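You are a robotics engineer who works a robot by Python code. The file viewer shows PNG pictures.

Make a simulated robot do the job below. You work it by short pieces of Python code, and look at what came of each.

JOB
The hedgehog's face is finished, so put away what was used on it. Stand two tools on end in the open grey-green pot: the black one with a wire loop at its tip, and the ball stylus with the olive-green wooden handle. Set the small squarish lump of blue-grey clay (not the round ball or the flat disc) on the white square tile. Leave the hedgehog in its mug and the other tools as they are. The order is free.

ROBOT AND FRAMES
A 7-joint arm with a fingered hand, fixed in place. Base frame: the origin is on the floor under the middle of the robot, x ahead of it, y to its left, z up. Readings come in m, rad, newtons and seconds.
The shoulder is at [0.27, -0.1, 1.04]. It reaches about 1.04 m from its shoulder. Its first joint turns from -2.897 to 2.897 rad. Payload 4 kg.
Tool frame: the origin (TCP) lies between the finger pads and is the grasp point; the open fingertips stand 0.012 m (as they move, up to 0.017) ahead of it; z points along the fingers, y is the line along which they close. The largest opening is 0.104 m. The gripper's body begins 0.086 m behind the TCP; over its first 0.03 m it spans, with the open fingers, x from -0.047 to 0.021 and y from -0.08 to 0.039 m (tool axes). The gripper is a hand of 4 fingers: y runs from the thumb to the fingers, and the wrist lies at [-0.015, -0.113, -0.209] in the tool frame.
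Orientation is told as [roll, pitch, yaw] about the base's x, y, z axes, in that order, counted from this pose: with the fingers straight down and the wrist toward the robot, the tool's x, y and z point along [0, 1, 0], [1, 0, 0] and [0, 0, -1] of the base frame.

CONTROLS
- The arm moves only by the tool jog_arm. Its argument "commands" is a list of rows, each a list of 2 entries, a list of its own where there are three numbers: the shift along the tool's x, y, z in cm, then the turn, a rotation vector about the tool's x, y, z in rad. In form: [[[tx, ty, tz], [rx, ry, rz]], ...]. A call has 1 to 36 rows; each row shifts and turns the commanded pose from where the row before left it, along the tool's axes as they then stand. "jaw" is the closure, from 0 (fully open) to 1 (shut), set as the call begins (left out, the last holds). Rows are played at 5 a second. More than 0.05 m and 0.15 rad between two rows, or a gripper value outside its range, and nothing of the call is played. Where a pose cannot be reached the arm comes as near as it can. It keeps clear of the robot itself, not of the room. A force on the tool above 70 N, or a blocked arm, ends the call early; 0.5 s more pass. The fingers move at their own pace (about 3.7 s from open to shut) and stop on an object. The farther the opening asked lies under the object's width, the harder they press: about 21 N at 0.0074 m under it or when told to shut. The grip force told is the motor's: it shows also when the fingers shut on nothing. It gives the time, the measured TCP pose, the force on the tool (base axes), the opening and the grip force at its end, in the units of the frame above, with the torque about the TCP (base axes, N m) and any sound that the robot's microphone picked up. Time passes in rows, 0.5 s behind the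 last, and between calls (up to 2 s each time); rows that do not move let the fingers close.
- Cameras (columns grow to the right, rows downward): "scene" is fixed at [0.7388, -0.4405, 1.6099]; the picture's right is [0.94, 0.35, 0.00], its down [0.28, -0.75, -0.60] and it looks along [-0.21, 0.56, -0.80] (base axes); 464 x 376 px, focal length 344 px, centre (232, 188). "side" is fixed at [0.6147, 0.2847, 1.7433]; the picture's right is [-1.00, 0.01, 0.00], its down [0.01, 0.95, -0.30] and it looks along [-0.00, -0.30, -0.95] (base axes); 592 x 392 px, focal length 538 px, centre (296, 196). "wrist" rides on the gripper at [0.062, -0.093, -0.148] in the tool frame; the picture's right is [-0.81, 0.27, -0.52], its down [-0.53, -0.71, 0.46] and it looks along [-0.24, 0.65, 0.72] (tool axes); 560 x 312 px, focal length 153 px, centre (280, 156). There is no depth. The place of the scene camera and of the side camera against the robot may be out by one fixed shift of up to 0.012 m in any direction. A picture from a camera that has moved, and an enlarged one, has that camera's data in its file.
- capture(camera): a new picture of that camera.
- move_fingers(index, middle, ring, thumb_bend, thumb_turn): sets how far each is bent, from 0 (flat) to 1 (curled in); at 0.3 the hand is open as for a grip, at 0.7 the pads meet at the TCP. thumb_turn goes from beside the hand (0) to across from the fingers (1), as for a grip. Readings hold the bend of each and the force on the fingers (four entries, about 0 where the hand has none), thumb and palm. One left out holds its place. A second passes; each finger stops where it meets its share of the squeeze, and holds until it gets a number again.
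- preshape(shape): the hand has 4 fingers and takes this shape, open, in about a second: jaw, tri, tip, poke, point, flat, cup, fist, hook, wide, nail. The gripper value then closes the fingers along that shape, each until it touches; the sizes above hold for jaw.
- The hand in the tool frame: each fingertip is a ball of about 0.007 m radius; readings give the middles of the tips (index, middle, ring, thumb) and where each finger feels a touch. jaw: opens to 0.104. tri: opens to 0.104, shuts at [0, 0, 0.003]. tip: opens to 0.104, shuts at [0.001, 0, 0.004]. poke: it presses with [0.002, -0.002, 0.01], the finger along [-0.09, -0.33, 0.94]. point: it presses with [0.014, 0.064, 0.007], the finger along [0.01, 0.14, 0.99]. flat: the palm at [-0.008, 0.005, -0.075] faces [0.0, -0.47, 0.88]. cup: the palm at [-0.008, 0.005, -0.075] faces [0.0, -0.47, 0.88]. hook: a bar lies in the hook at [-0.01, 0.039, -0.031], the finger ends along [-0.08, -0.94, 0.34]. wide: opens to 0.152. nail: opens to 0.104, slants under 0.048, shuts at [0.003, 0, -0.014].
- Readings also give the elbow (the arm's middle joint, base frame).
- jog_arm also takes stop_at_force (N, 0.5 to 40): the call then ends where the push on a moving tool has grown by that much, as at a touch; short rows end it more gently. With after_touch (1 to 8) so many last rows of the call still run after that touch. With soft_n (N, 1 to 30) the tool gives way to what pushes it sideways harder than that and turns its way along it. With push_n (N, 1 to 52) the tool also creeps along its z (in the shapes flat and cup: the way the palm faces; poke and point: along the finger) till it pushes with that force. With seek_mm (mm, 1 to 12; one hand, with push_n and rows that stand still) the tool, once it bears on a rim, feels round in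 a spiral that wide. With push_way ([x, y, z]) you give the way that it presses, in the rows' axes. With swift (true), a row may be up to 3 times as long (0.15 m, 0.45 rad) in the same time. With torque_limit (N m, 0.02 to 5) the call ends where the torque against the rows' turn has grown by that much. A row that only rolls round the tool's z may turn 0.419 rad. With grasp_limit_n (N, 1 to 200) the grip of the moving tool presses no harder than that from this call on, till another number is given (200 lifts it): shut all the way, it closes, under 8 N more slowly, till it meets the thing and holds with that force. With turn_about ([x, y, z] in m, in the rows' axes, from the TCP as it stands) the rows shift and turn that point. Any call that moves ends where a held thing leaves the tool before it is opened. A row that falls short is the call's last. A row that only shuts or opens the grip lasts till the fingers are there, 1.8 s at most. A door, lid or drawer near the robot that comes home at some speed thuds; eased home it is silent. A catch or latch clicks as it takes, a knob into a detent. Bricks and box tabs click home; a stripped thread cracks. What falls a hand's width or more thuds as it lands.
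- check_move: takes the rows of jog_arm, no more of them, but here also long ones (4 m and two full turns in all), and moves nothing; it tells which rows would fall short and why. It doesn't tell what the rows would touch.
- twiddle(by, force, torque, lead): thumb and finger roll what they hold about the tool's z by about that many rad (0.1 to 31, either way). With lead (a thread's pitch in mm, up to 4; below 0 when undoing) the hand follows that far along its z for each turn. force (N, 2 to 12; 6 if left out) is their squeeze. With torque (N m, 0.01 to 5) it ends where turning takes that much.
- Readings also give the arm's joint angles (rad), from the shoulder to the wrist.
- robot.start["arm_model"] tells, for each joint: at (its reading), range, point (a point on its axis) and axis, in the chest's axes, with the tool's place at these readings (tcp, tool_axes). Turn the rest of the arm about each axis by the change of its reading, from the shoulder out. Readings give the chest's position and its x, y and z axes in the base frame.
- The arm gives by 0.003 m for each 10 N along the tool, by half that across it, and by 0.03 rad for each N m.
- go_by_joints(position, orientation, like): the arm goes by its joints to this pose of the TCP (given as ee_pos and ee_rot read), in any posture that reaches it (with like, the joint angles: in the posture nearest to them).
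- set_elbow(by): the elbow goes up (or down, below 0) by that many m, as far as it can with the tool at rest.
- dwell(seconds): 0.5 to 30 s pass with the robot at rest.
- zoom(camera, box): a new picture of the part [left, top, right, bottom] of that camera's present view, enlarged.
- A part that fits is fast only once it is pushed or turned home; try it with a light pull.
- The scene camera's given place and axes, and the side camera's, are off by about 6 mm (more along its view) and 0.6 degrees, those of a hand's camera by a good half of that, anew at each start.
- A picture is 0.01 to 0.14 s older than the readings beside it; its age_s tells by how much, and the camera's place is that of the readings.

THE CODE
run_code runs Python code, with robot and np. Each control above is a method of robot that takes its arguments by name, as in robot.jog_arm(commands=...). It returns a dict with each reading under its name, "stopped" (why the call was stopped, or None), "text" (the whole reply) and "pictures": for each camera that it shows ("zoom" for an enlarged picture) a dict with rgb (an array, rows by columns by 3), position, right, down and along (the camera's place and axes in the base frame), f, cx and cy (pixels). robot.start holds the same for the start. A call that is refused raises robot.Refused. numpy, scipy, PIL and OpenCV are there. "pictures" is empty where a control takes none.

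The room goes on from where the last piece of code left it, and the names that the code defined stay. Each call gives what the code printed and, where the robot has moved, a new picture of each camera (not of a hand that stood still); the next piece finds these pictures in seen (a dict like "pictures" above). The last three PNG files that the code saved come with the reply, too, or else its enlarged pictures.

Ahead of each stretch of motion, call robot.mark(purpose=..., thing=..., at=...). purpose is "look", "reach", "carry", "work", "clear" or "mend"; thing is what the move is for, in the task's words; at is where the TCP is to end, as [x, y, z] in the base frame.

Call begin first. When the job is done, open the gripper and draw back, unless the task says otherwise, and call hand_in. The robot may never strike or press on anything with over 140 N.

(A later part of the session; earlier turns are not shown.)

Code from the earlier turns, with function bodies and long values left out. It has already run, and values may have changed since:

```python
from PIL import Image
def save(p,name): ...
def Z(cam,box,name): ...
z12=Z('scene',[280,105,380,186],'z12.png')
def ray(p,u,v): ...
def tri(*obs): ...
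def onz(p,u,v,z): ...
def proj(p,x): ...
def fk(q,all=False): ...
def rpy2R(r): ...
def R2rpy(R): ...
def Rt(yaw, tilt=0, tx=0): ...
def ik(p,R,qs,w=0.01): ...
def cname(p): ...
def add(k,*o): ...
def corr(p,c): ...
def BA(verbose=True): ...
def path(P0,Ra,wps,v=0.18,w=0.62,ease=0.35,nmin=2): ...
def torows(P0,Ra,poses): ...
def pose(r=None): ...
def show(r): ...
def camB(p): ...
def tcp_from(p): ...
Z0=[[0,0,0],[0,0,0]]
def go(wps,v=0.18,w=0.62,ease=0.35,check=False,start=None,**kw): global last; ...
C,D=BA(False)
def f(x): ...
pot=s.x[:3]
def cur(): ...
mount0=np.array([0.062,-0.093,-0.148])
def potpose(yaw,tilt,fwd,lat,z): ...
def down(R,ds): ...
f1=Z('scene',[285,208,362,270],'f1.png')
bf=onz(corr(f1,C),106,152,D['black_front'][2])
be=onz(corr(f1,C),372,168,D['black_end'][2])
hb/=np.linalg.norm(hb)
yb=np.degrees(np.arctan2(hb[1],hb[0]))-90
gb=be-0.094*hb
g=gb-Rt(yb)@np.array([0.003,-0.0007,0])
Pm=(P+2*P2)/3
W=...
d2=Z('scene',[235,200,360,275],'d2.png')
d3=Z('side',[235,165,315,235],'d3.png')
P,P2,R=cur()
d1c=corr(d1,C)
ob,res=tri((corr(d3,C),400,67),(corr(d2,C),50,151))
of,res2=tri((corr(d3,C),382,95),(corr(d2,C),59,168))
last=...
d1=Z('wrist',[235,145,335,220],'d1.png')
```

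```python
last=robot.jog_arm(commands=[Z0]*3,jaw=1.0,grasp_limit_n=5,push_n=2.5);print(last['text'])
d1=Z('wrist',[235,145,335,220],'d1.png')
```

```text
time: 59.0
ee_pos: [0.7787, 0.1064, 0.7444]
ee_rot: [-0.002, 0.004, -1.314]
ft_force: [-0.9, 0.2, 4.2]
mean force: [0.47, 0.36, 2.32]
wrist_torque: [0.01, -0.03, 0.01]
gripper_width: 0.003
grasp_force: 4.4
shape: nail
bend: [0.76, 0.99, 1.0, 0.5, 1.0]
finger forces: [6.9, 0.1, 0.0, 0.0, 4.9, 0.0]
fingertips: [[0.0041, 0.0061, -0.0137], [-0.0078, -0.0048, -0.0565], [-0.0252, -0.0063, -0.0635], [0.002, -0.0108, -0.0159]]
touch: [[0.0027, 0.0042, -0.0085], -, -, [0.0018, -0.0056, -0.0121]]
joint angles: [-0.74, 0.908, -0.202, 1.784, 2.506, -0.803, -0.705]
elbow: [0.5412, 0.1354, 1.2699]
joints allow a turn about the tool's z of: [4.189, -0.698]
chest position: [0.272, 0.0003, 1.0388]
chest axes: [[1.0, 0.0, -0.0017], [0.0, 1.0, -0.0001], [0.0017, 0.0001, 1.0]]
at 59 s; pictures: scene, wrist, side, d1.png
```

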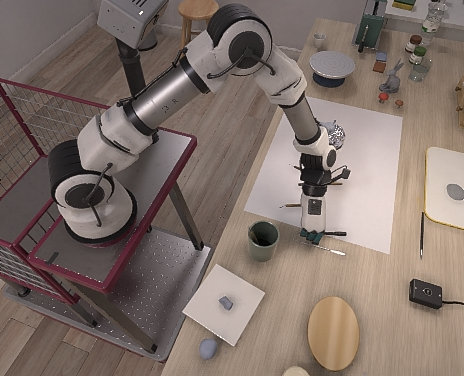

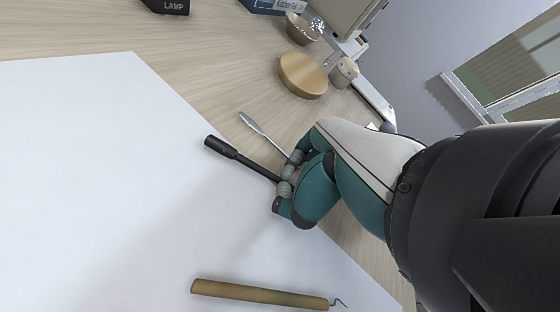

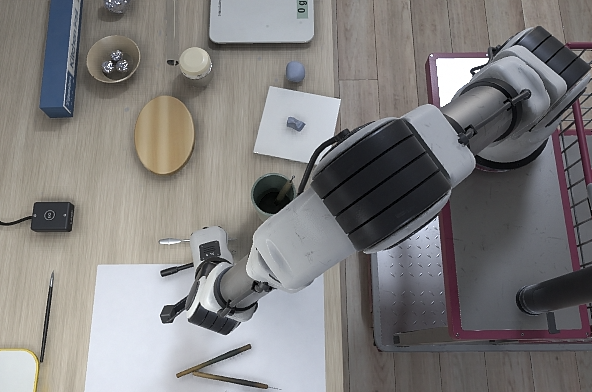

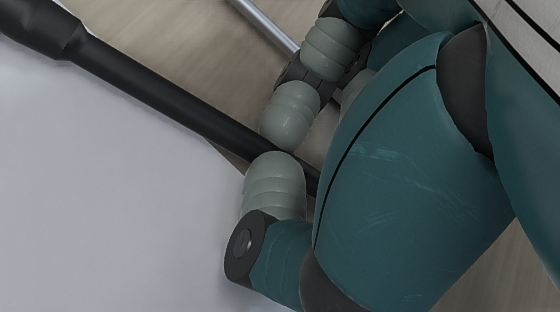

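```python
robot.mark(purpose='carry',thing='black tool with a wire loop at its tip',at=[0.66,-0.012,0.851])
last=robot.jog_arm(commands=[[[0,0,-d],[0,0,0]] for d in (0.2,0.4,0.6,0.8,0.8)]);print(last['text'])
d1=Z('wrist',[190,120,340,230],'d1.png');d2=Z('scene',[285,195,362,257],'d2.png');e2=Z('side',[140,222,240,290],'e2.png')
```

```text
time: 60.4
ee_pos: [0.7794, 0.1066, 0.7709]
ee_rot: [-0.004, 0.004, -1.314]
ft_force: [-0.1, -0.5, -0.8]
wrist_torque: [0.02, -0.01, 0.01]
gripper_width: 0.0026
grasp_force: 4.6
shape: nail
bend: [0.75, 0.99, 1.0, 0.5, 1.0]
finger forces: [3.1, 0.1, 0.0, 0.1, 3.1, 0.0]
fingertips: [[0.0046, 0.0068, -0.0133], [-0.0078, -0.0048, -0.0565], [-0.0252, -0.0063, -0.0635], [0.002, -0.0108, -0.0159]]
touch: [[0.0018, 0.0014, -0.0118], -, -, [0.002, -0.0057, -0.0128]]
joint angles: [-0.731, 0.852, -0.19, 1.796, 2.506, -0.843, -0.728]
elbow: [0.5309, 0.123, 1.2899]
joints allow a turn about the tool's z of: [4.189, -0.698]
chest position: [0.2721, 0.0004, 1.0387]
chest axes: [[1.0, 0.0, -0.0018], [0.0, 1.0, -0.0001], [0.0018, 0.0001, 1.0]]
at 60 s; pictures: scene, wrist, side, d1.png, d2.png, e2.png
```

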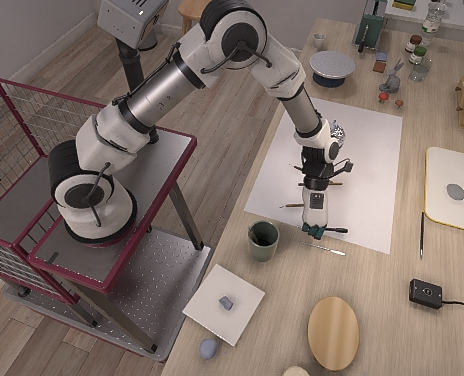

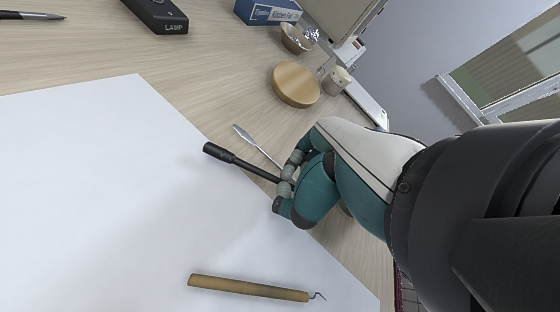

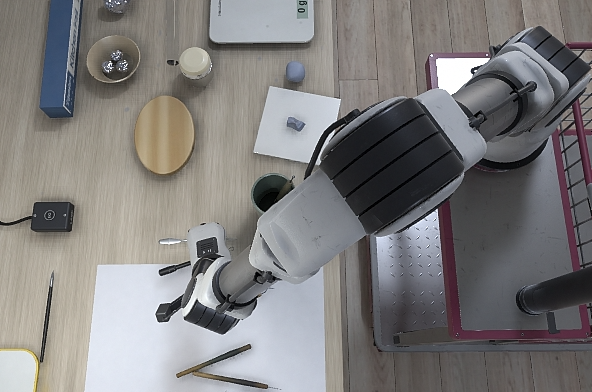

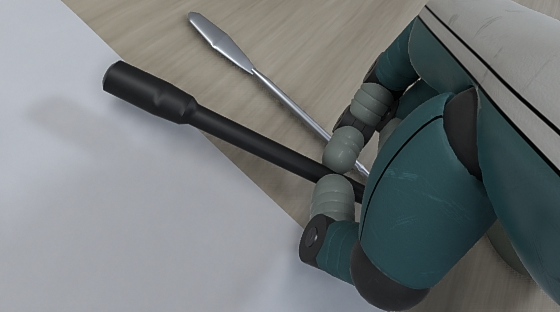

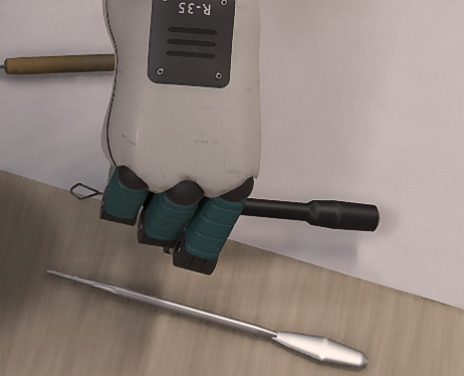

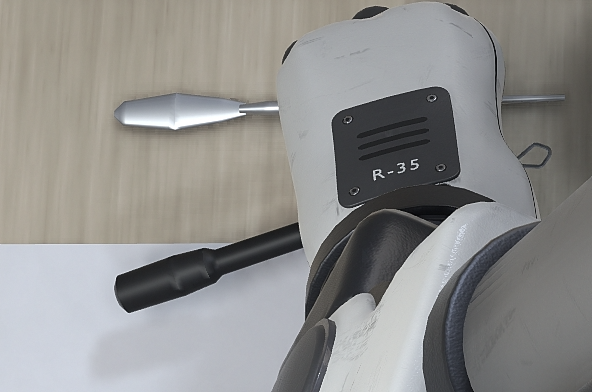

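```python
P,P2,R=cur();Pm=(P+2*P2)/3;print(P,P2)
e,res=tri((corr(d1,C),111,75),(corr(d2,C),378,218),(corr(e2,C),120,294));eb=R.T@(e-Pm);print(e,res,eb)
t,res=tri((corr(d2,C),72,190),(corr(e2,C),550,152));tb=R.T@(t-Pm);print(t,res,tb)
gp=eb+(tb-eb)*(eb[0]-0.003)/(eb[0]-tb[0]);print(gp)
Rp=Rt(-27,-73)
def bpose(Gz):
    p=np.r_[pot[:2]+[0.0135,0.0125],0]-Rp@eb;p[2]=Gz-(Rp@gp)[2];return p,Rp
p,_=bpose(0.854);print('tcp',p,'bottom',p+Rp@eb-pot*[1,1,0],'G',p+Rp@gp-pot*[1,1,0])
for nm,x in (('thumbIP',[.002,-.036,-.021]),('thumbtip',[.002,-.018,-.014]),('ring',[-.025,.02,-.035])):
    X=p+Rp@np.array(x);print(nm,X,min(np.linalg.norm(X-(of+(ob-of)*s)) for s in np.linspace(-1,1,21)))
W=[([0.77,0.102,0.86],Rt(-69,-18)),([0.72,0.065,0.965],Rt(-43,-56)),bpose(0.968),bpose(0.935)]
ps=path(Pm,R,W,0.15,0.55);q=np.array(last['joint angles'])
for p,Rr in ps:
    b=p+Rr@eb;q,er=ik(p,Rr,q);print(b,round(np.linalg.norm(b[:2]-pot[:2]),3),q.round(2),fk(q,True)[2][5],p+Rr@mount0)
print(robot.check_move(commands=torows(Pm,R,ps))['text'])
```

```text
[0.7794 0.1066 0.7709] [0.7792 0.1056 0.7697]
[0.8697 0.1371 0.7726] [0.0019, 0.0013, 0.0006] [ 0.0954 -0.0072 -0.0029]
[0.7346 0.095  0.7862] [0.0001, 0.0001] [-0.046  -0.0008 -0.0159]
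[ 0.003  -0.003  -0.0114]
tcp [ 0.6669 -0.0085  0.8535] bottom [0.0135 0.0125 0.7631] G [ 0.0087 -0.0062  0.854 ]
thumbIP [0.6442 0.0263 0.8578] 0.03513788299547545
thumbtip [0.6572 0.0121 0.8557] 0.030359278885998077
ring [0.6966 0.0058 0.8877] 0.07214625130257366
[0.8695 0.1372 0.7735] 0.245 [-0.73  0.86 -0.19  1.79  2.51 -0.85 -0.74] [0.7375 0.2115 0.9812] [0.8167 0.2115 0.9192]
[0.868  0.1379 0.7806] 0.244 [-0.71  0.84 -0.17  1.78  2.52 -0.89 -0.79] [0.7423 0.213  0.9919] [0.8193 0.2132 0.9272]
[0.8642 0.1393 0.7964] 0.241 [-0.68  0.81 -0.14  1.74  2.55 -0.99 -0.91] [0.7529 0.2166 1.0149] [0.8246 0.2171 0.9444]
[0.8585 0.1406 0.8154] 0.237 [-0.65  0.78 -0.11  1.7   2.57 -1.1  -1.04] [0.7652 0.2214 1.0409] [0.83  0.222 0.964]
[0.8506 0.1408 0.8307] 0.231 [-0.64  0.77 -0.09  1.66  2.58 -1.21 -1.16] [0.7739 0.2268 1.0605] [0.8316 0.227  0.9782]
[0.84   0.1395 0.8399] 0.221 [-0.63  0.76 -0.08  1.64  2.56 -1.29 -1.26] [0.7768 0.2324 1.0711] [0.8278 0.2316 0.9845]
[0.8277 0.1369 0.8464] 0.21 [-0.64  0.76 -0.07  1.63  2.54 -1.36 -1.34] [0.7762 0.2381 1.077 ] [0.8207 0.2356 0.9869]
[0.8147 0.1336 0.853 ] 0.198 [-0.64  0.75 -0.06  1.62  2.51 -1.42 -1.43] [0.7741 0.2437 1.0818] [0.812  0.239  0.9888]
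[0.8011 0.1295 0.8601] 0.184 [-0.65  0.75 -0.06  1.62  2.48 -1.48 -1.51] [0.7707 0.249  1.0857] [0.8019 0.2416 0.9905]
[0.7869 0.1247 0.8677] 0.171 [-0.65  0.74 -0.05  1.62  2.45 -1.53 -1.6 ] [0.7659 0.2539 1.0889] [0.7905 0.2433 0.9921]
[0.7723 0.119  0.8758] 0.156 [-0.66  0.73 -0.04  1.63  2.42 -1.57 -1.68] [0.7597 0.2582 1.0915] [0.7777 0.244  0.9937]
[0.7564 0.1103 0.8826] 0.139 [-0.67  0.72 -0.04  1.65  2.38 -1.61 -1.75] [0.7498 0.2601 1.0913] [0.762  0.2416 0.9933]
[0.7379 0.0942 0.8842] 0.114 [-0.68  0.7  -0.04  1.72  2.32 -1.61 -1.8 ] [0.7325 0.2558 1.0841] [0.7405 0.2321 0.9867]
[0.7174 0.0722 0.8819] 0.084 [-0.69  0.68 -0.04  1.81  2.26 -1.6  -1.82] [0.7091 0.2457 1.0713] [0.7144 0.2164 0.9754]
[0.697  0.0489 0.8789] 0.053 [-0.71  0.66 -0.04  1.9   2.2  -1.58 -1.82] [0.6839 0.2333 1.0574] [0.6874 0.1983 0.9633]
[0.6813 0.0304 0.8706] 0.029 [-0.72  0.66 -0.04  1.98  2.15 -1.56 -1.81] [0.6638 0.2226 1.0404] [0.6661 0.1831 0.948 ]
[0.675  0.0228 0.8553] 0.019 [-0.72  0.69 -0.04  2.01  2.13 -1.54 -1.79] [0.6555 0.2179 1.0216] [0.6574 0.1766 0.9299]
[0.6744 0.0221 0.8455] 0.018 [-0.72  0.71 -0.04  2.01  2.13 -1.53 -1.77] [0.6546 0.2174 1.0114] [0.6566 0.176  0.9199]
[0.6744 0.0221 0.8441] 0.018 [-0.72  0.71 -0.04  2.01  2.13 -1.53 -1.77] [0.6546 0.2174 1.01  ] [0.6566 0.176  0.9185]
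every row is in reach
fingertips at the last pose, as now bent (base frame): [[0.678, 0.001, 0.935], [0.685, 0.04, 0.959], [0.684, 0.042, 0.977], [0.663, 0.011, 0.937]]
at 60 s; pictures: scene, wrist, side
```

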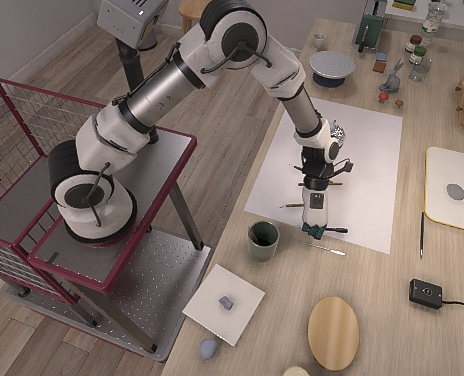

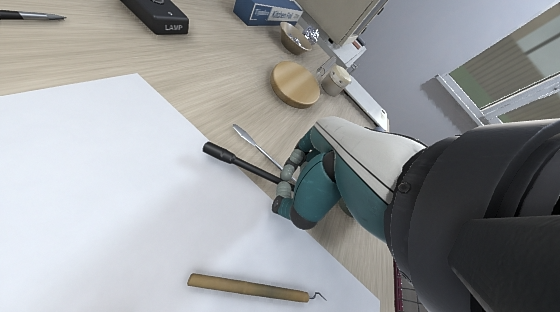

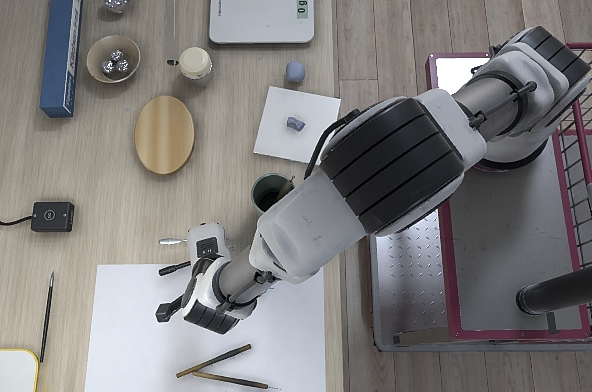

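```python
Rp=Rt(-27,-70)
W=[([0.77,0.102,0.86],Rt(-69,-18)),([0.72,0.065,0.965],Rt(-43,-55)),bpose(0.968),bpose(0.942)]
r=go(W,v=0.15,w=0.55,start=(Pm,R))
d1=Z('wrist',[140,90,340,240],'d1.png');d2=Z('scene',[215,170,325,270],'d2.png');e2=Z('side',[210,135,330,235],'e2.png')
```

```text
time: 64.4
ee_pos: [0.6656, -0.0126, 0.9419]
ee_rot: [-1.218, -0.003, -0.477]
ft_force: [0.7, -0.3, 0.1]
wrist_torque: [0.0, 0.01, 0.0]
gripper_width: 0.0023
grasp_force: 5.1
shape: nail
bend: [0.75, 1.0, 1.0, 0.5, 1.0]
finger forces: [3.7, 0.1, 0.0, 0.1, 3.8, 0.1]
fingertips: [[0.0036, 0.0063, -0.0132], [-0.0079, -0.002, -0.0573], [-0.0254, -0.0043, -0.064], [0.002, -0.0108, -0.0159]]
touch: [[0.0023, 0.0006, -0.0102], -, -, [0.0019, -0.0058, -0.0117]]
joint angles: [-0.717, 0.658, -0.042, 2.037, 2.131, -1.497, -1.754]
elbow: [0.4897, 0.0901, 1.35]
joints allow a turn about the tool's z of: [1.92, -1.222]
chest position: [0.272, 0.0002, 1.0388]
chest axes: [[1.0, 0.0, -0.0017], [0.0, 1.0, -0.0001], [0.0017, 0.0001, 1.0]]
at 64 s; pictures: scene, wrist, side, d1.png, d2.png, e2.png
```

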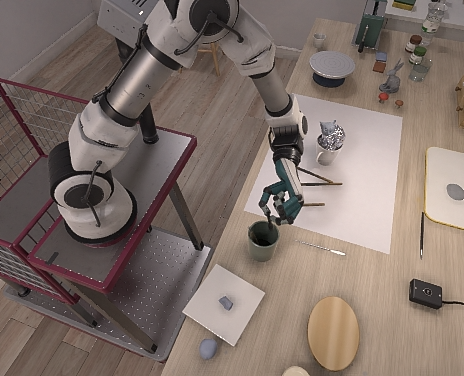

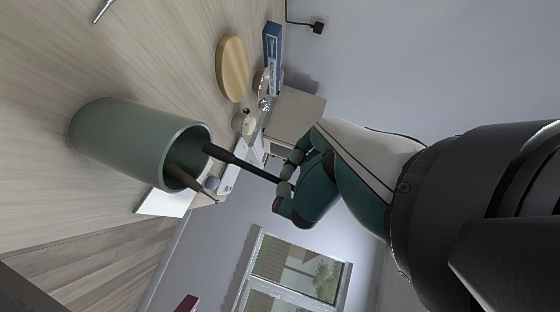

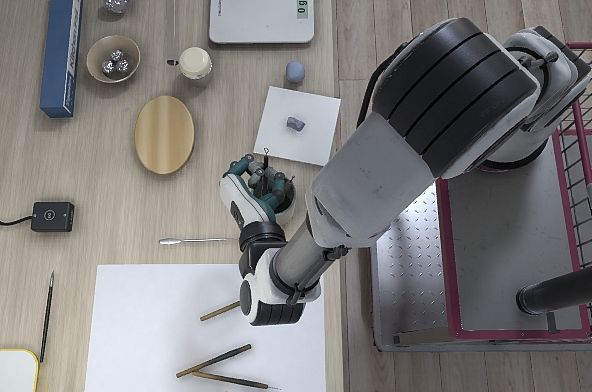

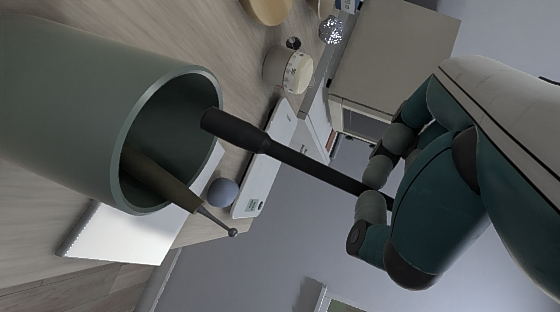

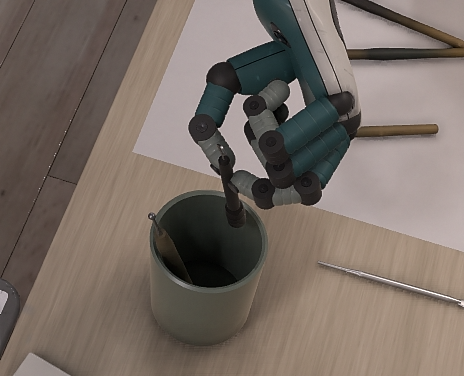

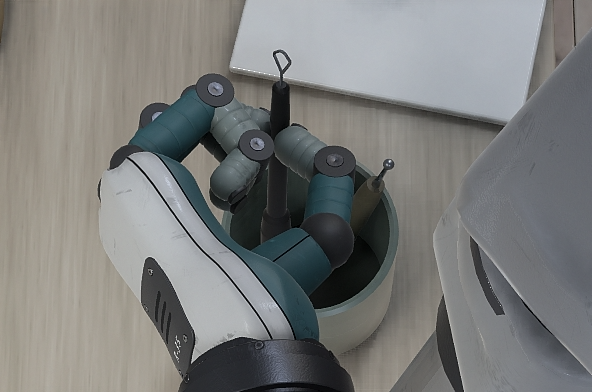

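```python
P,R=pose()
e,res=tri((corr(d1,C),205,117),(corr(d2,C),238,220));print(e-pot*[1,1,0],res,P+R@eb-pot*[1,1,0],P+R@gp)
if np.linalg.norm(e[:2]-pot[:2]-[0.0135,0.0125])<0.006:
    last=robot.jog_arm(commands=down(R,[0.5]*15+[0.45,0.35,0.25,0.15,0.1]),stop_at_force=2.2);print(last['text'])
    d1=Z('wrist',[200,120,350,240],'d1.png');d2=Z('scene',[225,195,315,270],'d2.png')
```

```text
[0.0144 0.0136 0.8544] [0.001, 0.001] [0.0149 0.0127 0.8533] [ 0.6683 -0.0008  0.943 ]
time: 68.7
ee_pos: [0.6642, -0.0123, 0.8528]
ee_rot: [-1.218, -0.003, -0.477]
ft_force: [0.1, 0.0, -0.4]
wrist_torque: [-0.04, 0.02, 0.01]
gripper_width: 0.0022
grasp_force: 5.3
shape: nail
bend: [0.76, 1.0, 1.0, 0.5, 1.0]
finger forces: [3.5, 0.1, 0.0, 0.0, 3.7, 0.0]
fingertips: [[0.0036, 0.0063, -0.0132], [-0.0079, -0.002, -0.0573], [-0.0254, -0.0043, -0.064], [0.0025, -0.0114, -0.0164]]
touch: [[0.0031, 0.0016, -0.0106], -, -, [0.003, -0.0064, -0.0123]]
joint angles: [-0.709, 0.85, -0.03, 2.005, 2.119, -1.417, -1.614]
elbow: [0.5338, 0.1217, 1.2894]
joints allow a turn about the tool's z of: [1.745, -1.396]
chest position: [0.2721, 0.0004, 1.0387]
chest axes: [[1.0, 0.0, -0.0018], [0.0, 1.0, -0.0002], [0.0018, 0.0002, 1.0]]
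at 69 s; pictures: scene, wrist, side, d1.png, d2.png
```

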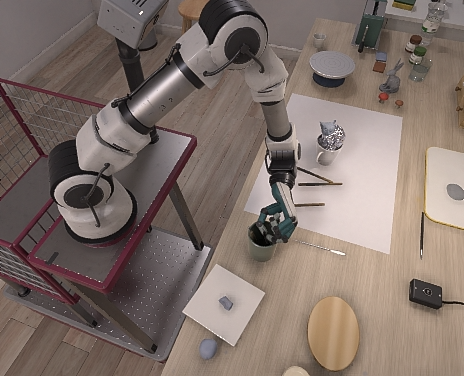

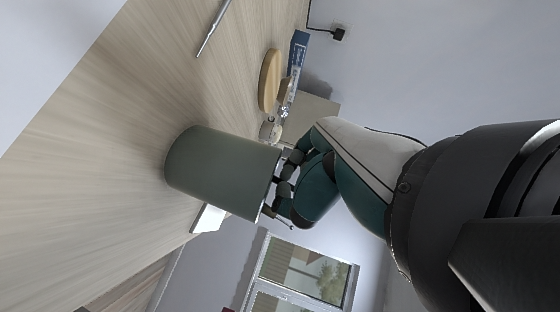

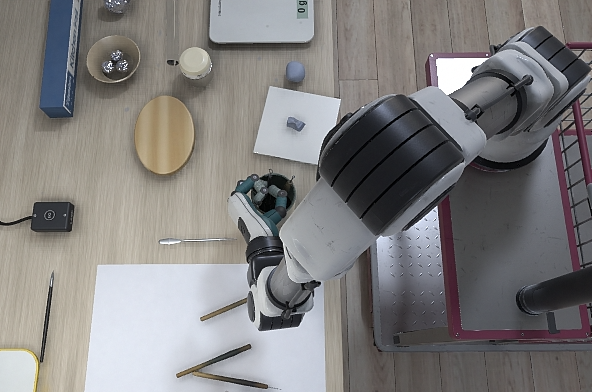

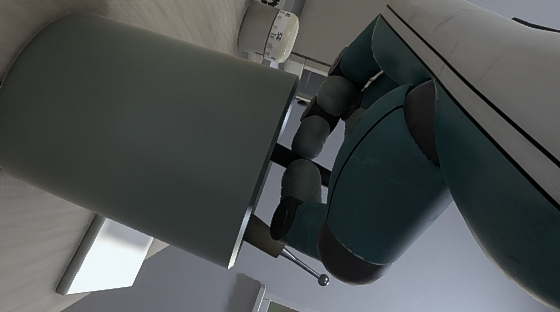

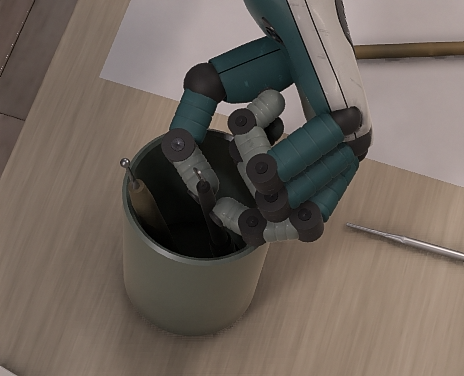

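```python
robot.mark(purpose='clear',thing='black tool with a wire loop at its tip',at=[0.68,0.075,0.99])
last=robot.jog_arm(commands=[Z0]*4,jaw=0.75);print(last['text'])
d1=Z('wrist',[200,120,350,240],'d1.png');d2=Z('scene',[225,195,315,270],'d2.png')
```

```text
time: 70.3
ee_pos: [0.6643, -0.0123, 0.8529]
ee_rot: [-1.218, -0.003, -0.477]
ft_force: [-0.2, -1.2, 0.1]
mean force: [-0.22, -0.15, -0.11]
wrist_torque: [0.01, -0.02, 0.02]
gripper_width: 0.0271
grasp_force: 0.0
shape: nail
bend: [0.71, 0.93, 0.95, 0.5, 1.0]
finger forces: [0.0, 0.1, 0.0, 0.0, 0.0, 0.0]
fingertips: [[0.0022, 0.0218, -0.0146], [-0.0081, -0.0034, -0.0467], [-0.0244, -0.0071, -0.0562], [0.0025, -0.0211, -0.0151]]
joint angles: [-0.709, 0.85, -0.03, 2.005, 2.119, -1.417, -1.614]
elbow: [0.5334, 0.1218, 1.291]
joints allow a turn about the tool's z of: [1.745, -1.396]
chest position: [0.272, 0.0003, 1.0387]
chest axes: [[1.0, 0.0, -0.0018], [0.0, 1.0, -0.0001], [0.0018, 0.0001, 1.0]]
at 70 s; pictures: scene, wrist, side, d1.png, d2.png
```

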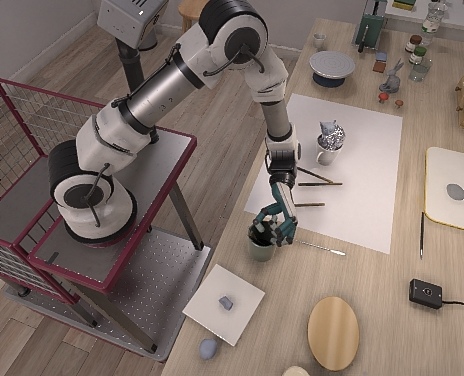

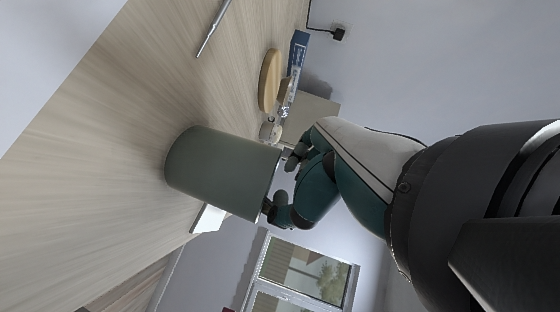

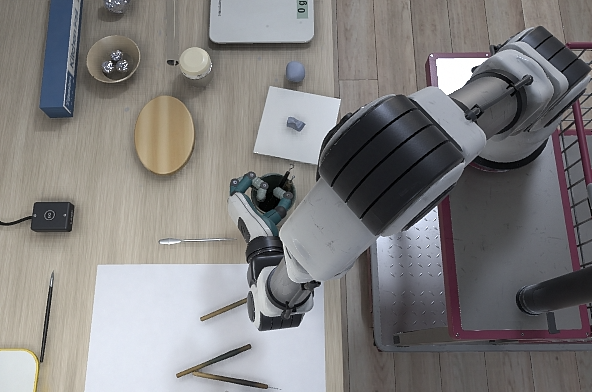

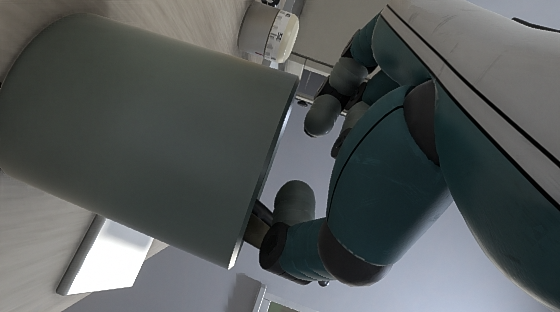

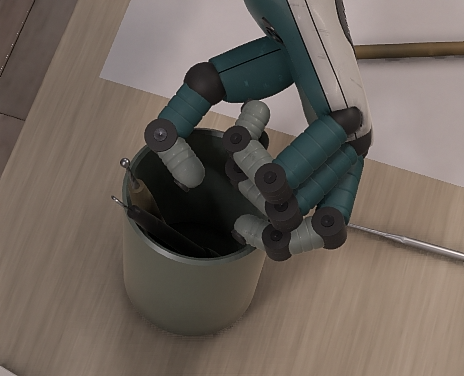

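```python
P,R=pose()
robot.mark(purpose='clear',thing='black tool with a wire loop at its tip',at=[0.655,0.14,1.03])
r=go([(P-0.04*R[:,2]+[0,0,0.03],R),([0.655,0.14,1.03],Rt(-20,-45))],v=0.16,jaw=0.0)
d2=Z('scene',[180,200,345,365],'d2.png');e1=Z('scene',[240,85,420,262],'e1.png');e2=Z('side',[195,55,395,235],'e2.png')
```

```text
time: 73.0
ee_pos: [0.6527, 0.1402, 1.0277]
ee_rot: [-0.786, 0.001, -0.344]
ft_force: [0.2, 0.8, 0.3]
wrist_torque: [-0.02, 0.01, -0.04]
gripper_width: 0.0989
grasp_force: 0.0
shape: nail
bend: [0.31, 0.93, 0.95, 0.34, 0.97]
finger forces: [0.0, 0.0, 0.0, 0.0, 0.1, 0.0]
fingertips: [[0.0009, 0.0579, 0.0018], [-0.0081, -0.0034, -0.0467], [-0.0244, -0.0071, -0.0562], [-0.0003, -0.0589, 0.0018]]
joint angles: [-0.812, 0.431, 0.115, 1.871, 2.257, -1.485, -1.756]
elbow: [0.4145, 0.0571, 1.409]
joints allow a turn about the tool's z of: [1.222, -1.047]
chest position: [0.2719, 0.0003, 1.0388]
chest axes: [[1.0, 0.0, -0.0016], [0.0, 1.0, -0.0001], [0.0016, 0.0001, 1.0]]
at 73 s; pictures: scene, wrist, side, d2.png, e1.png, e2.png
```

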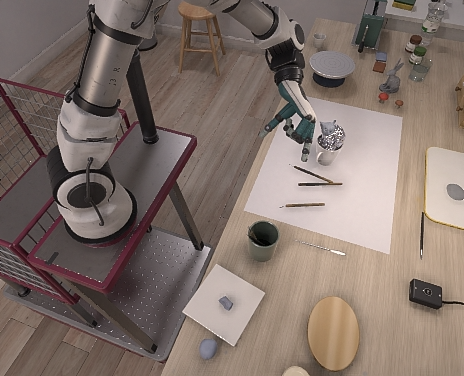

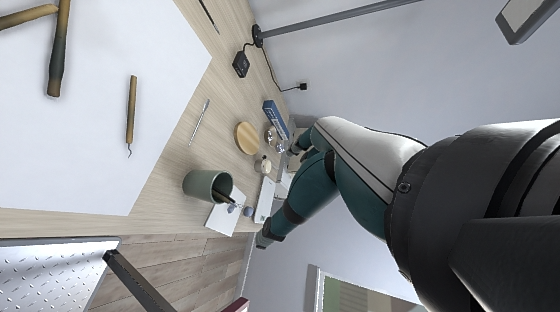

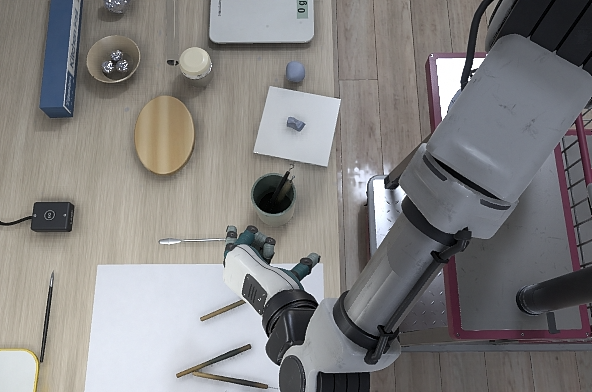

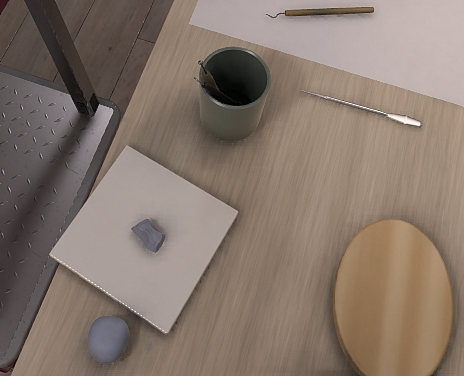

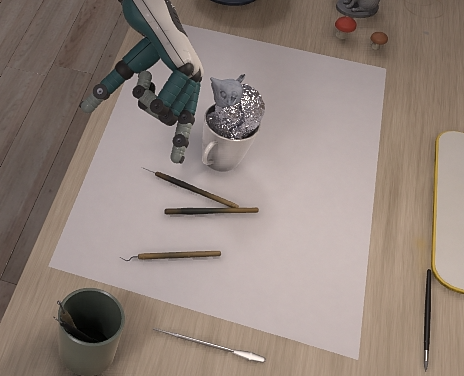

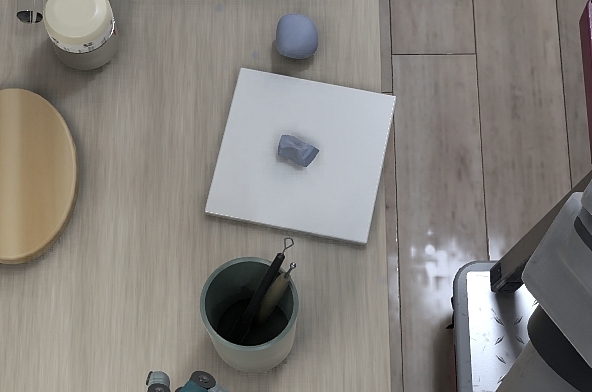

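```python
g1=Z('scene',[280,105,380,186],'g1.png')
Image.fromarray(np.hstack([np.asarray(z12['rgb'])[50:310,130:340],np.asarray(g1['rgb'])[50:310,130:340]]).astype(np.uint8)).resize((1260,780),Image.LANCZOS).save('cmp.png')
g2=Z('wrist',[170,160,265,225],'g2.png')
```

```text
at 73 s; pictures: g1.png, cmp.png, g2.png
```

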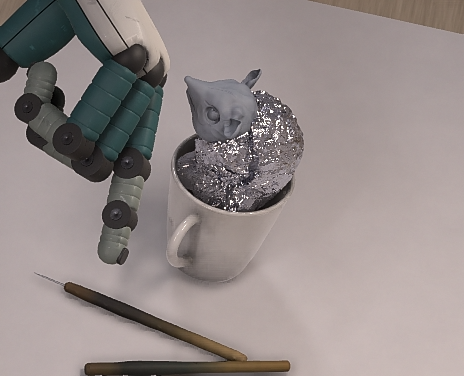

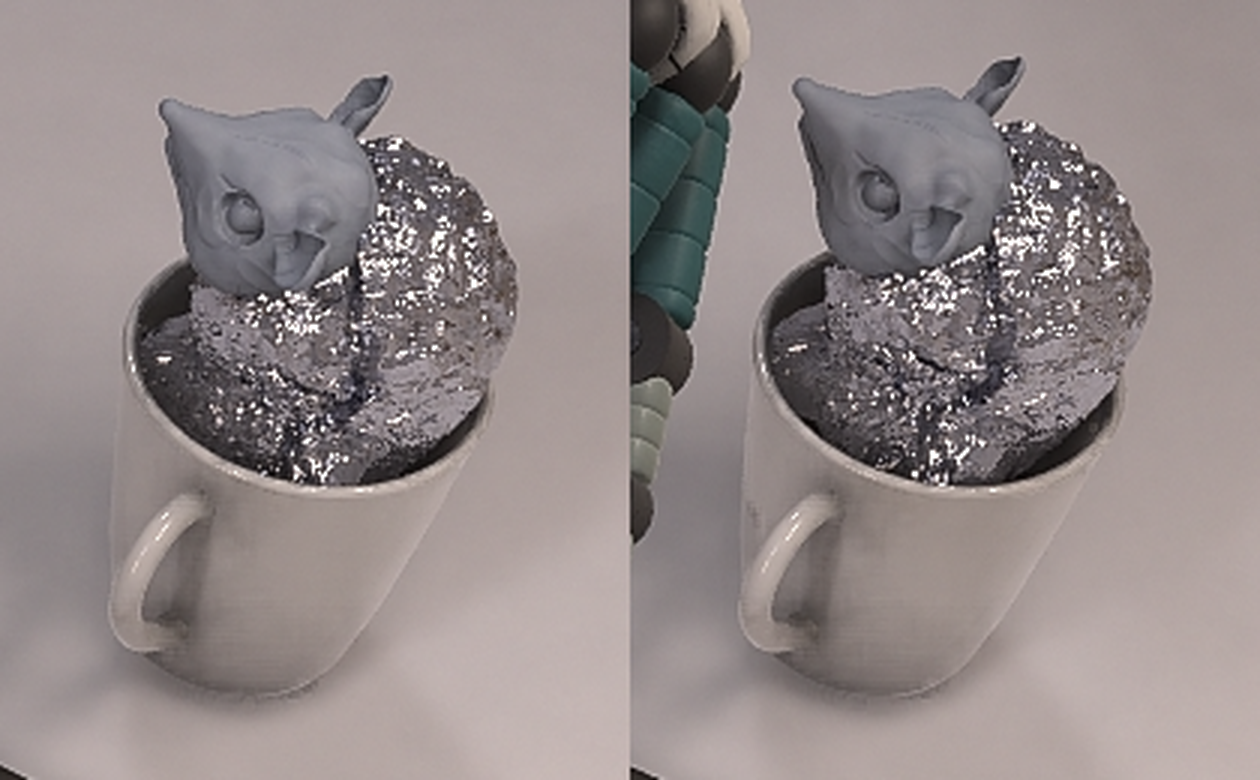

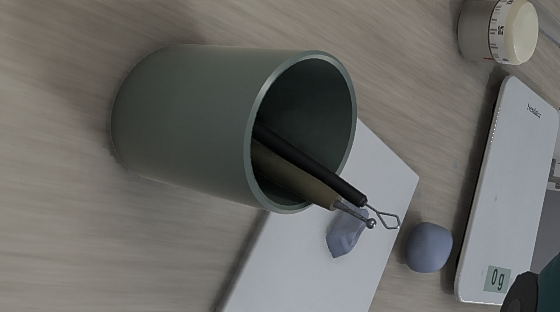

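Request:
hand_in()

```text
Handed in.
```

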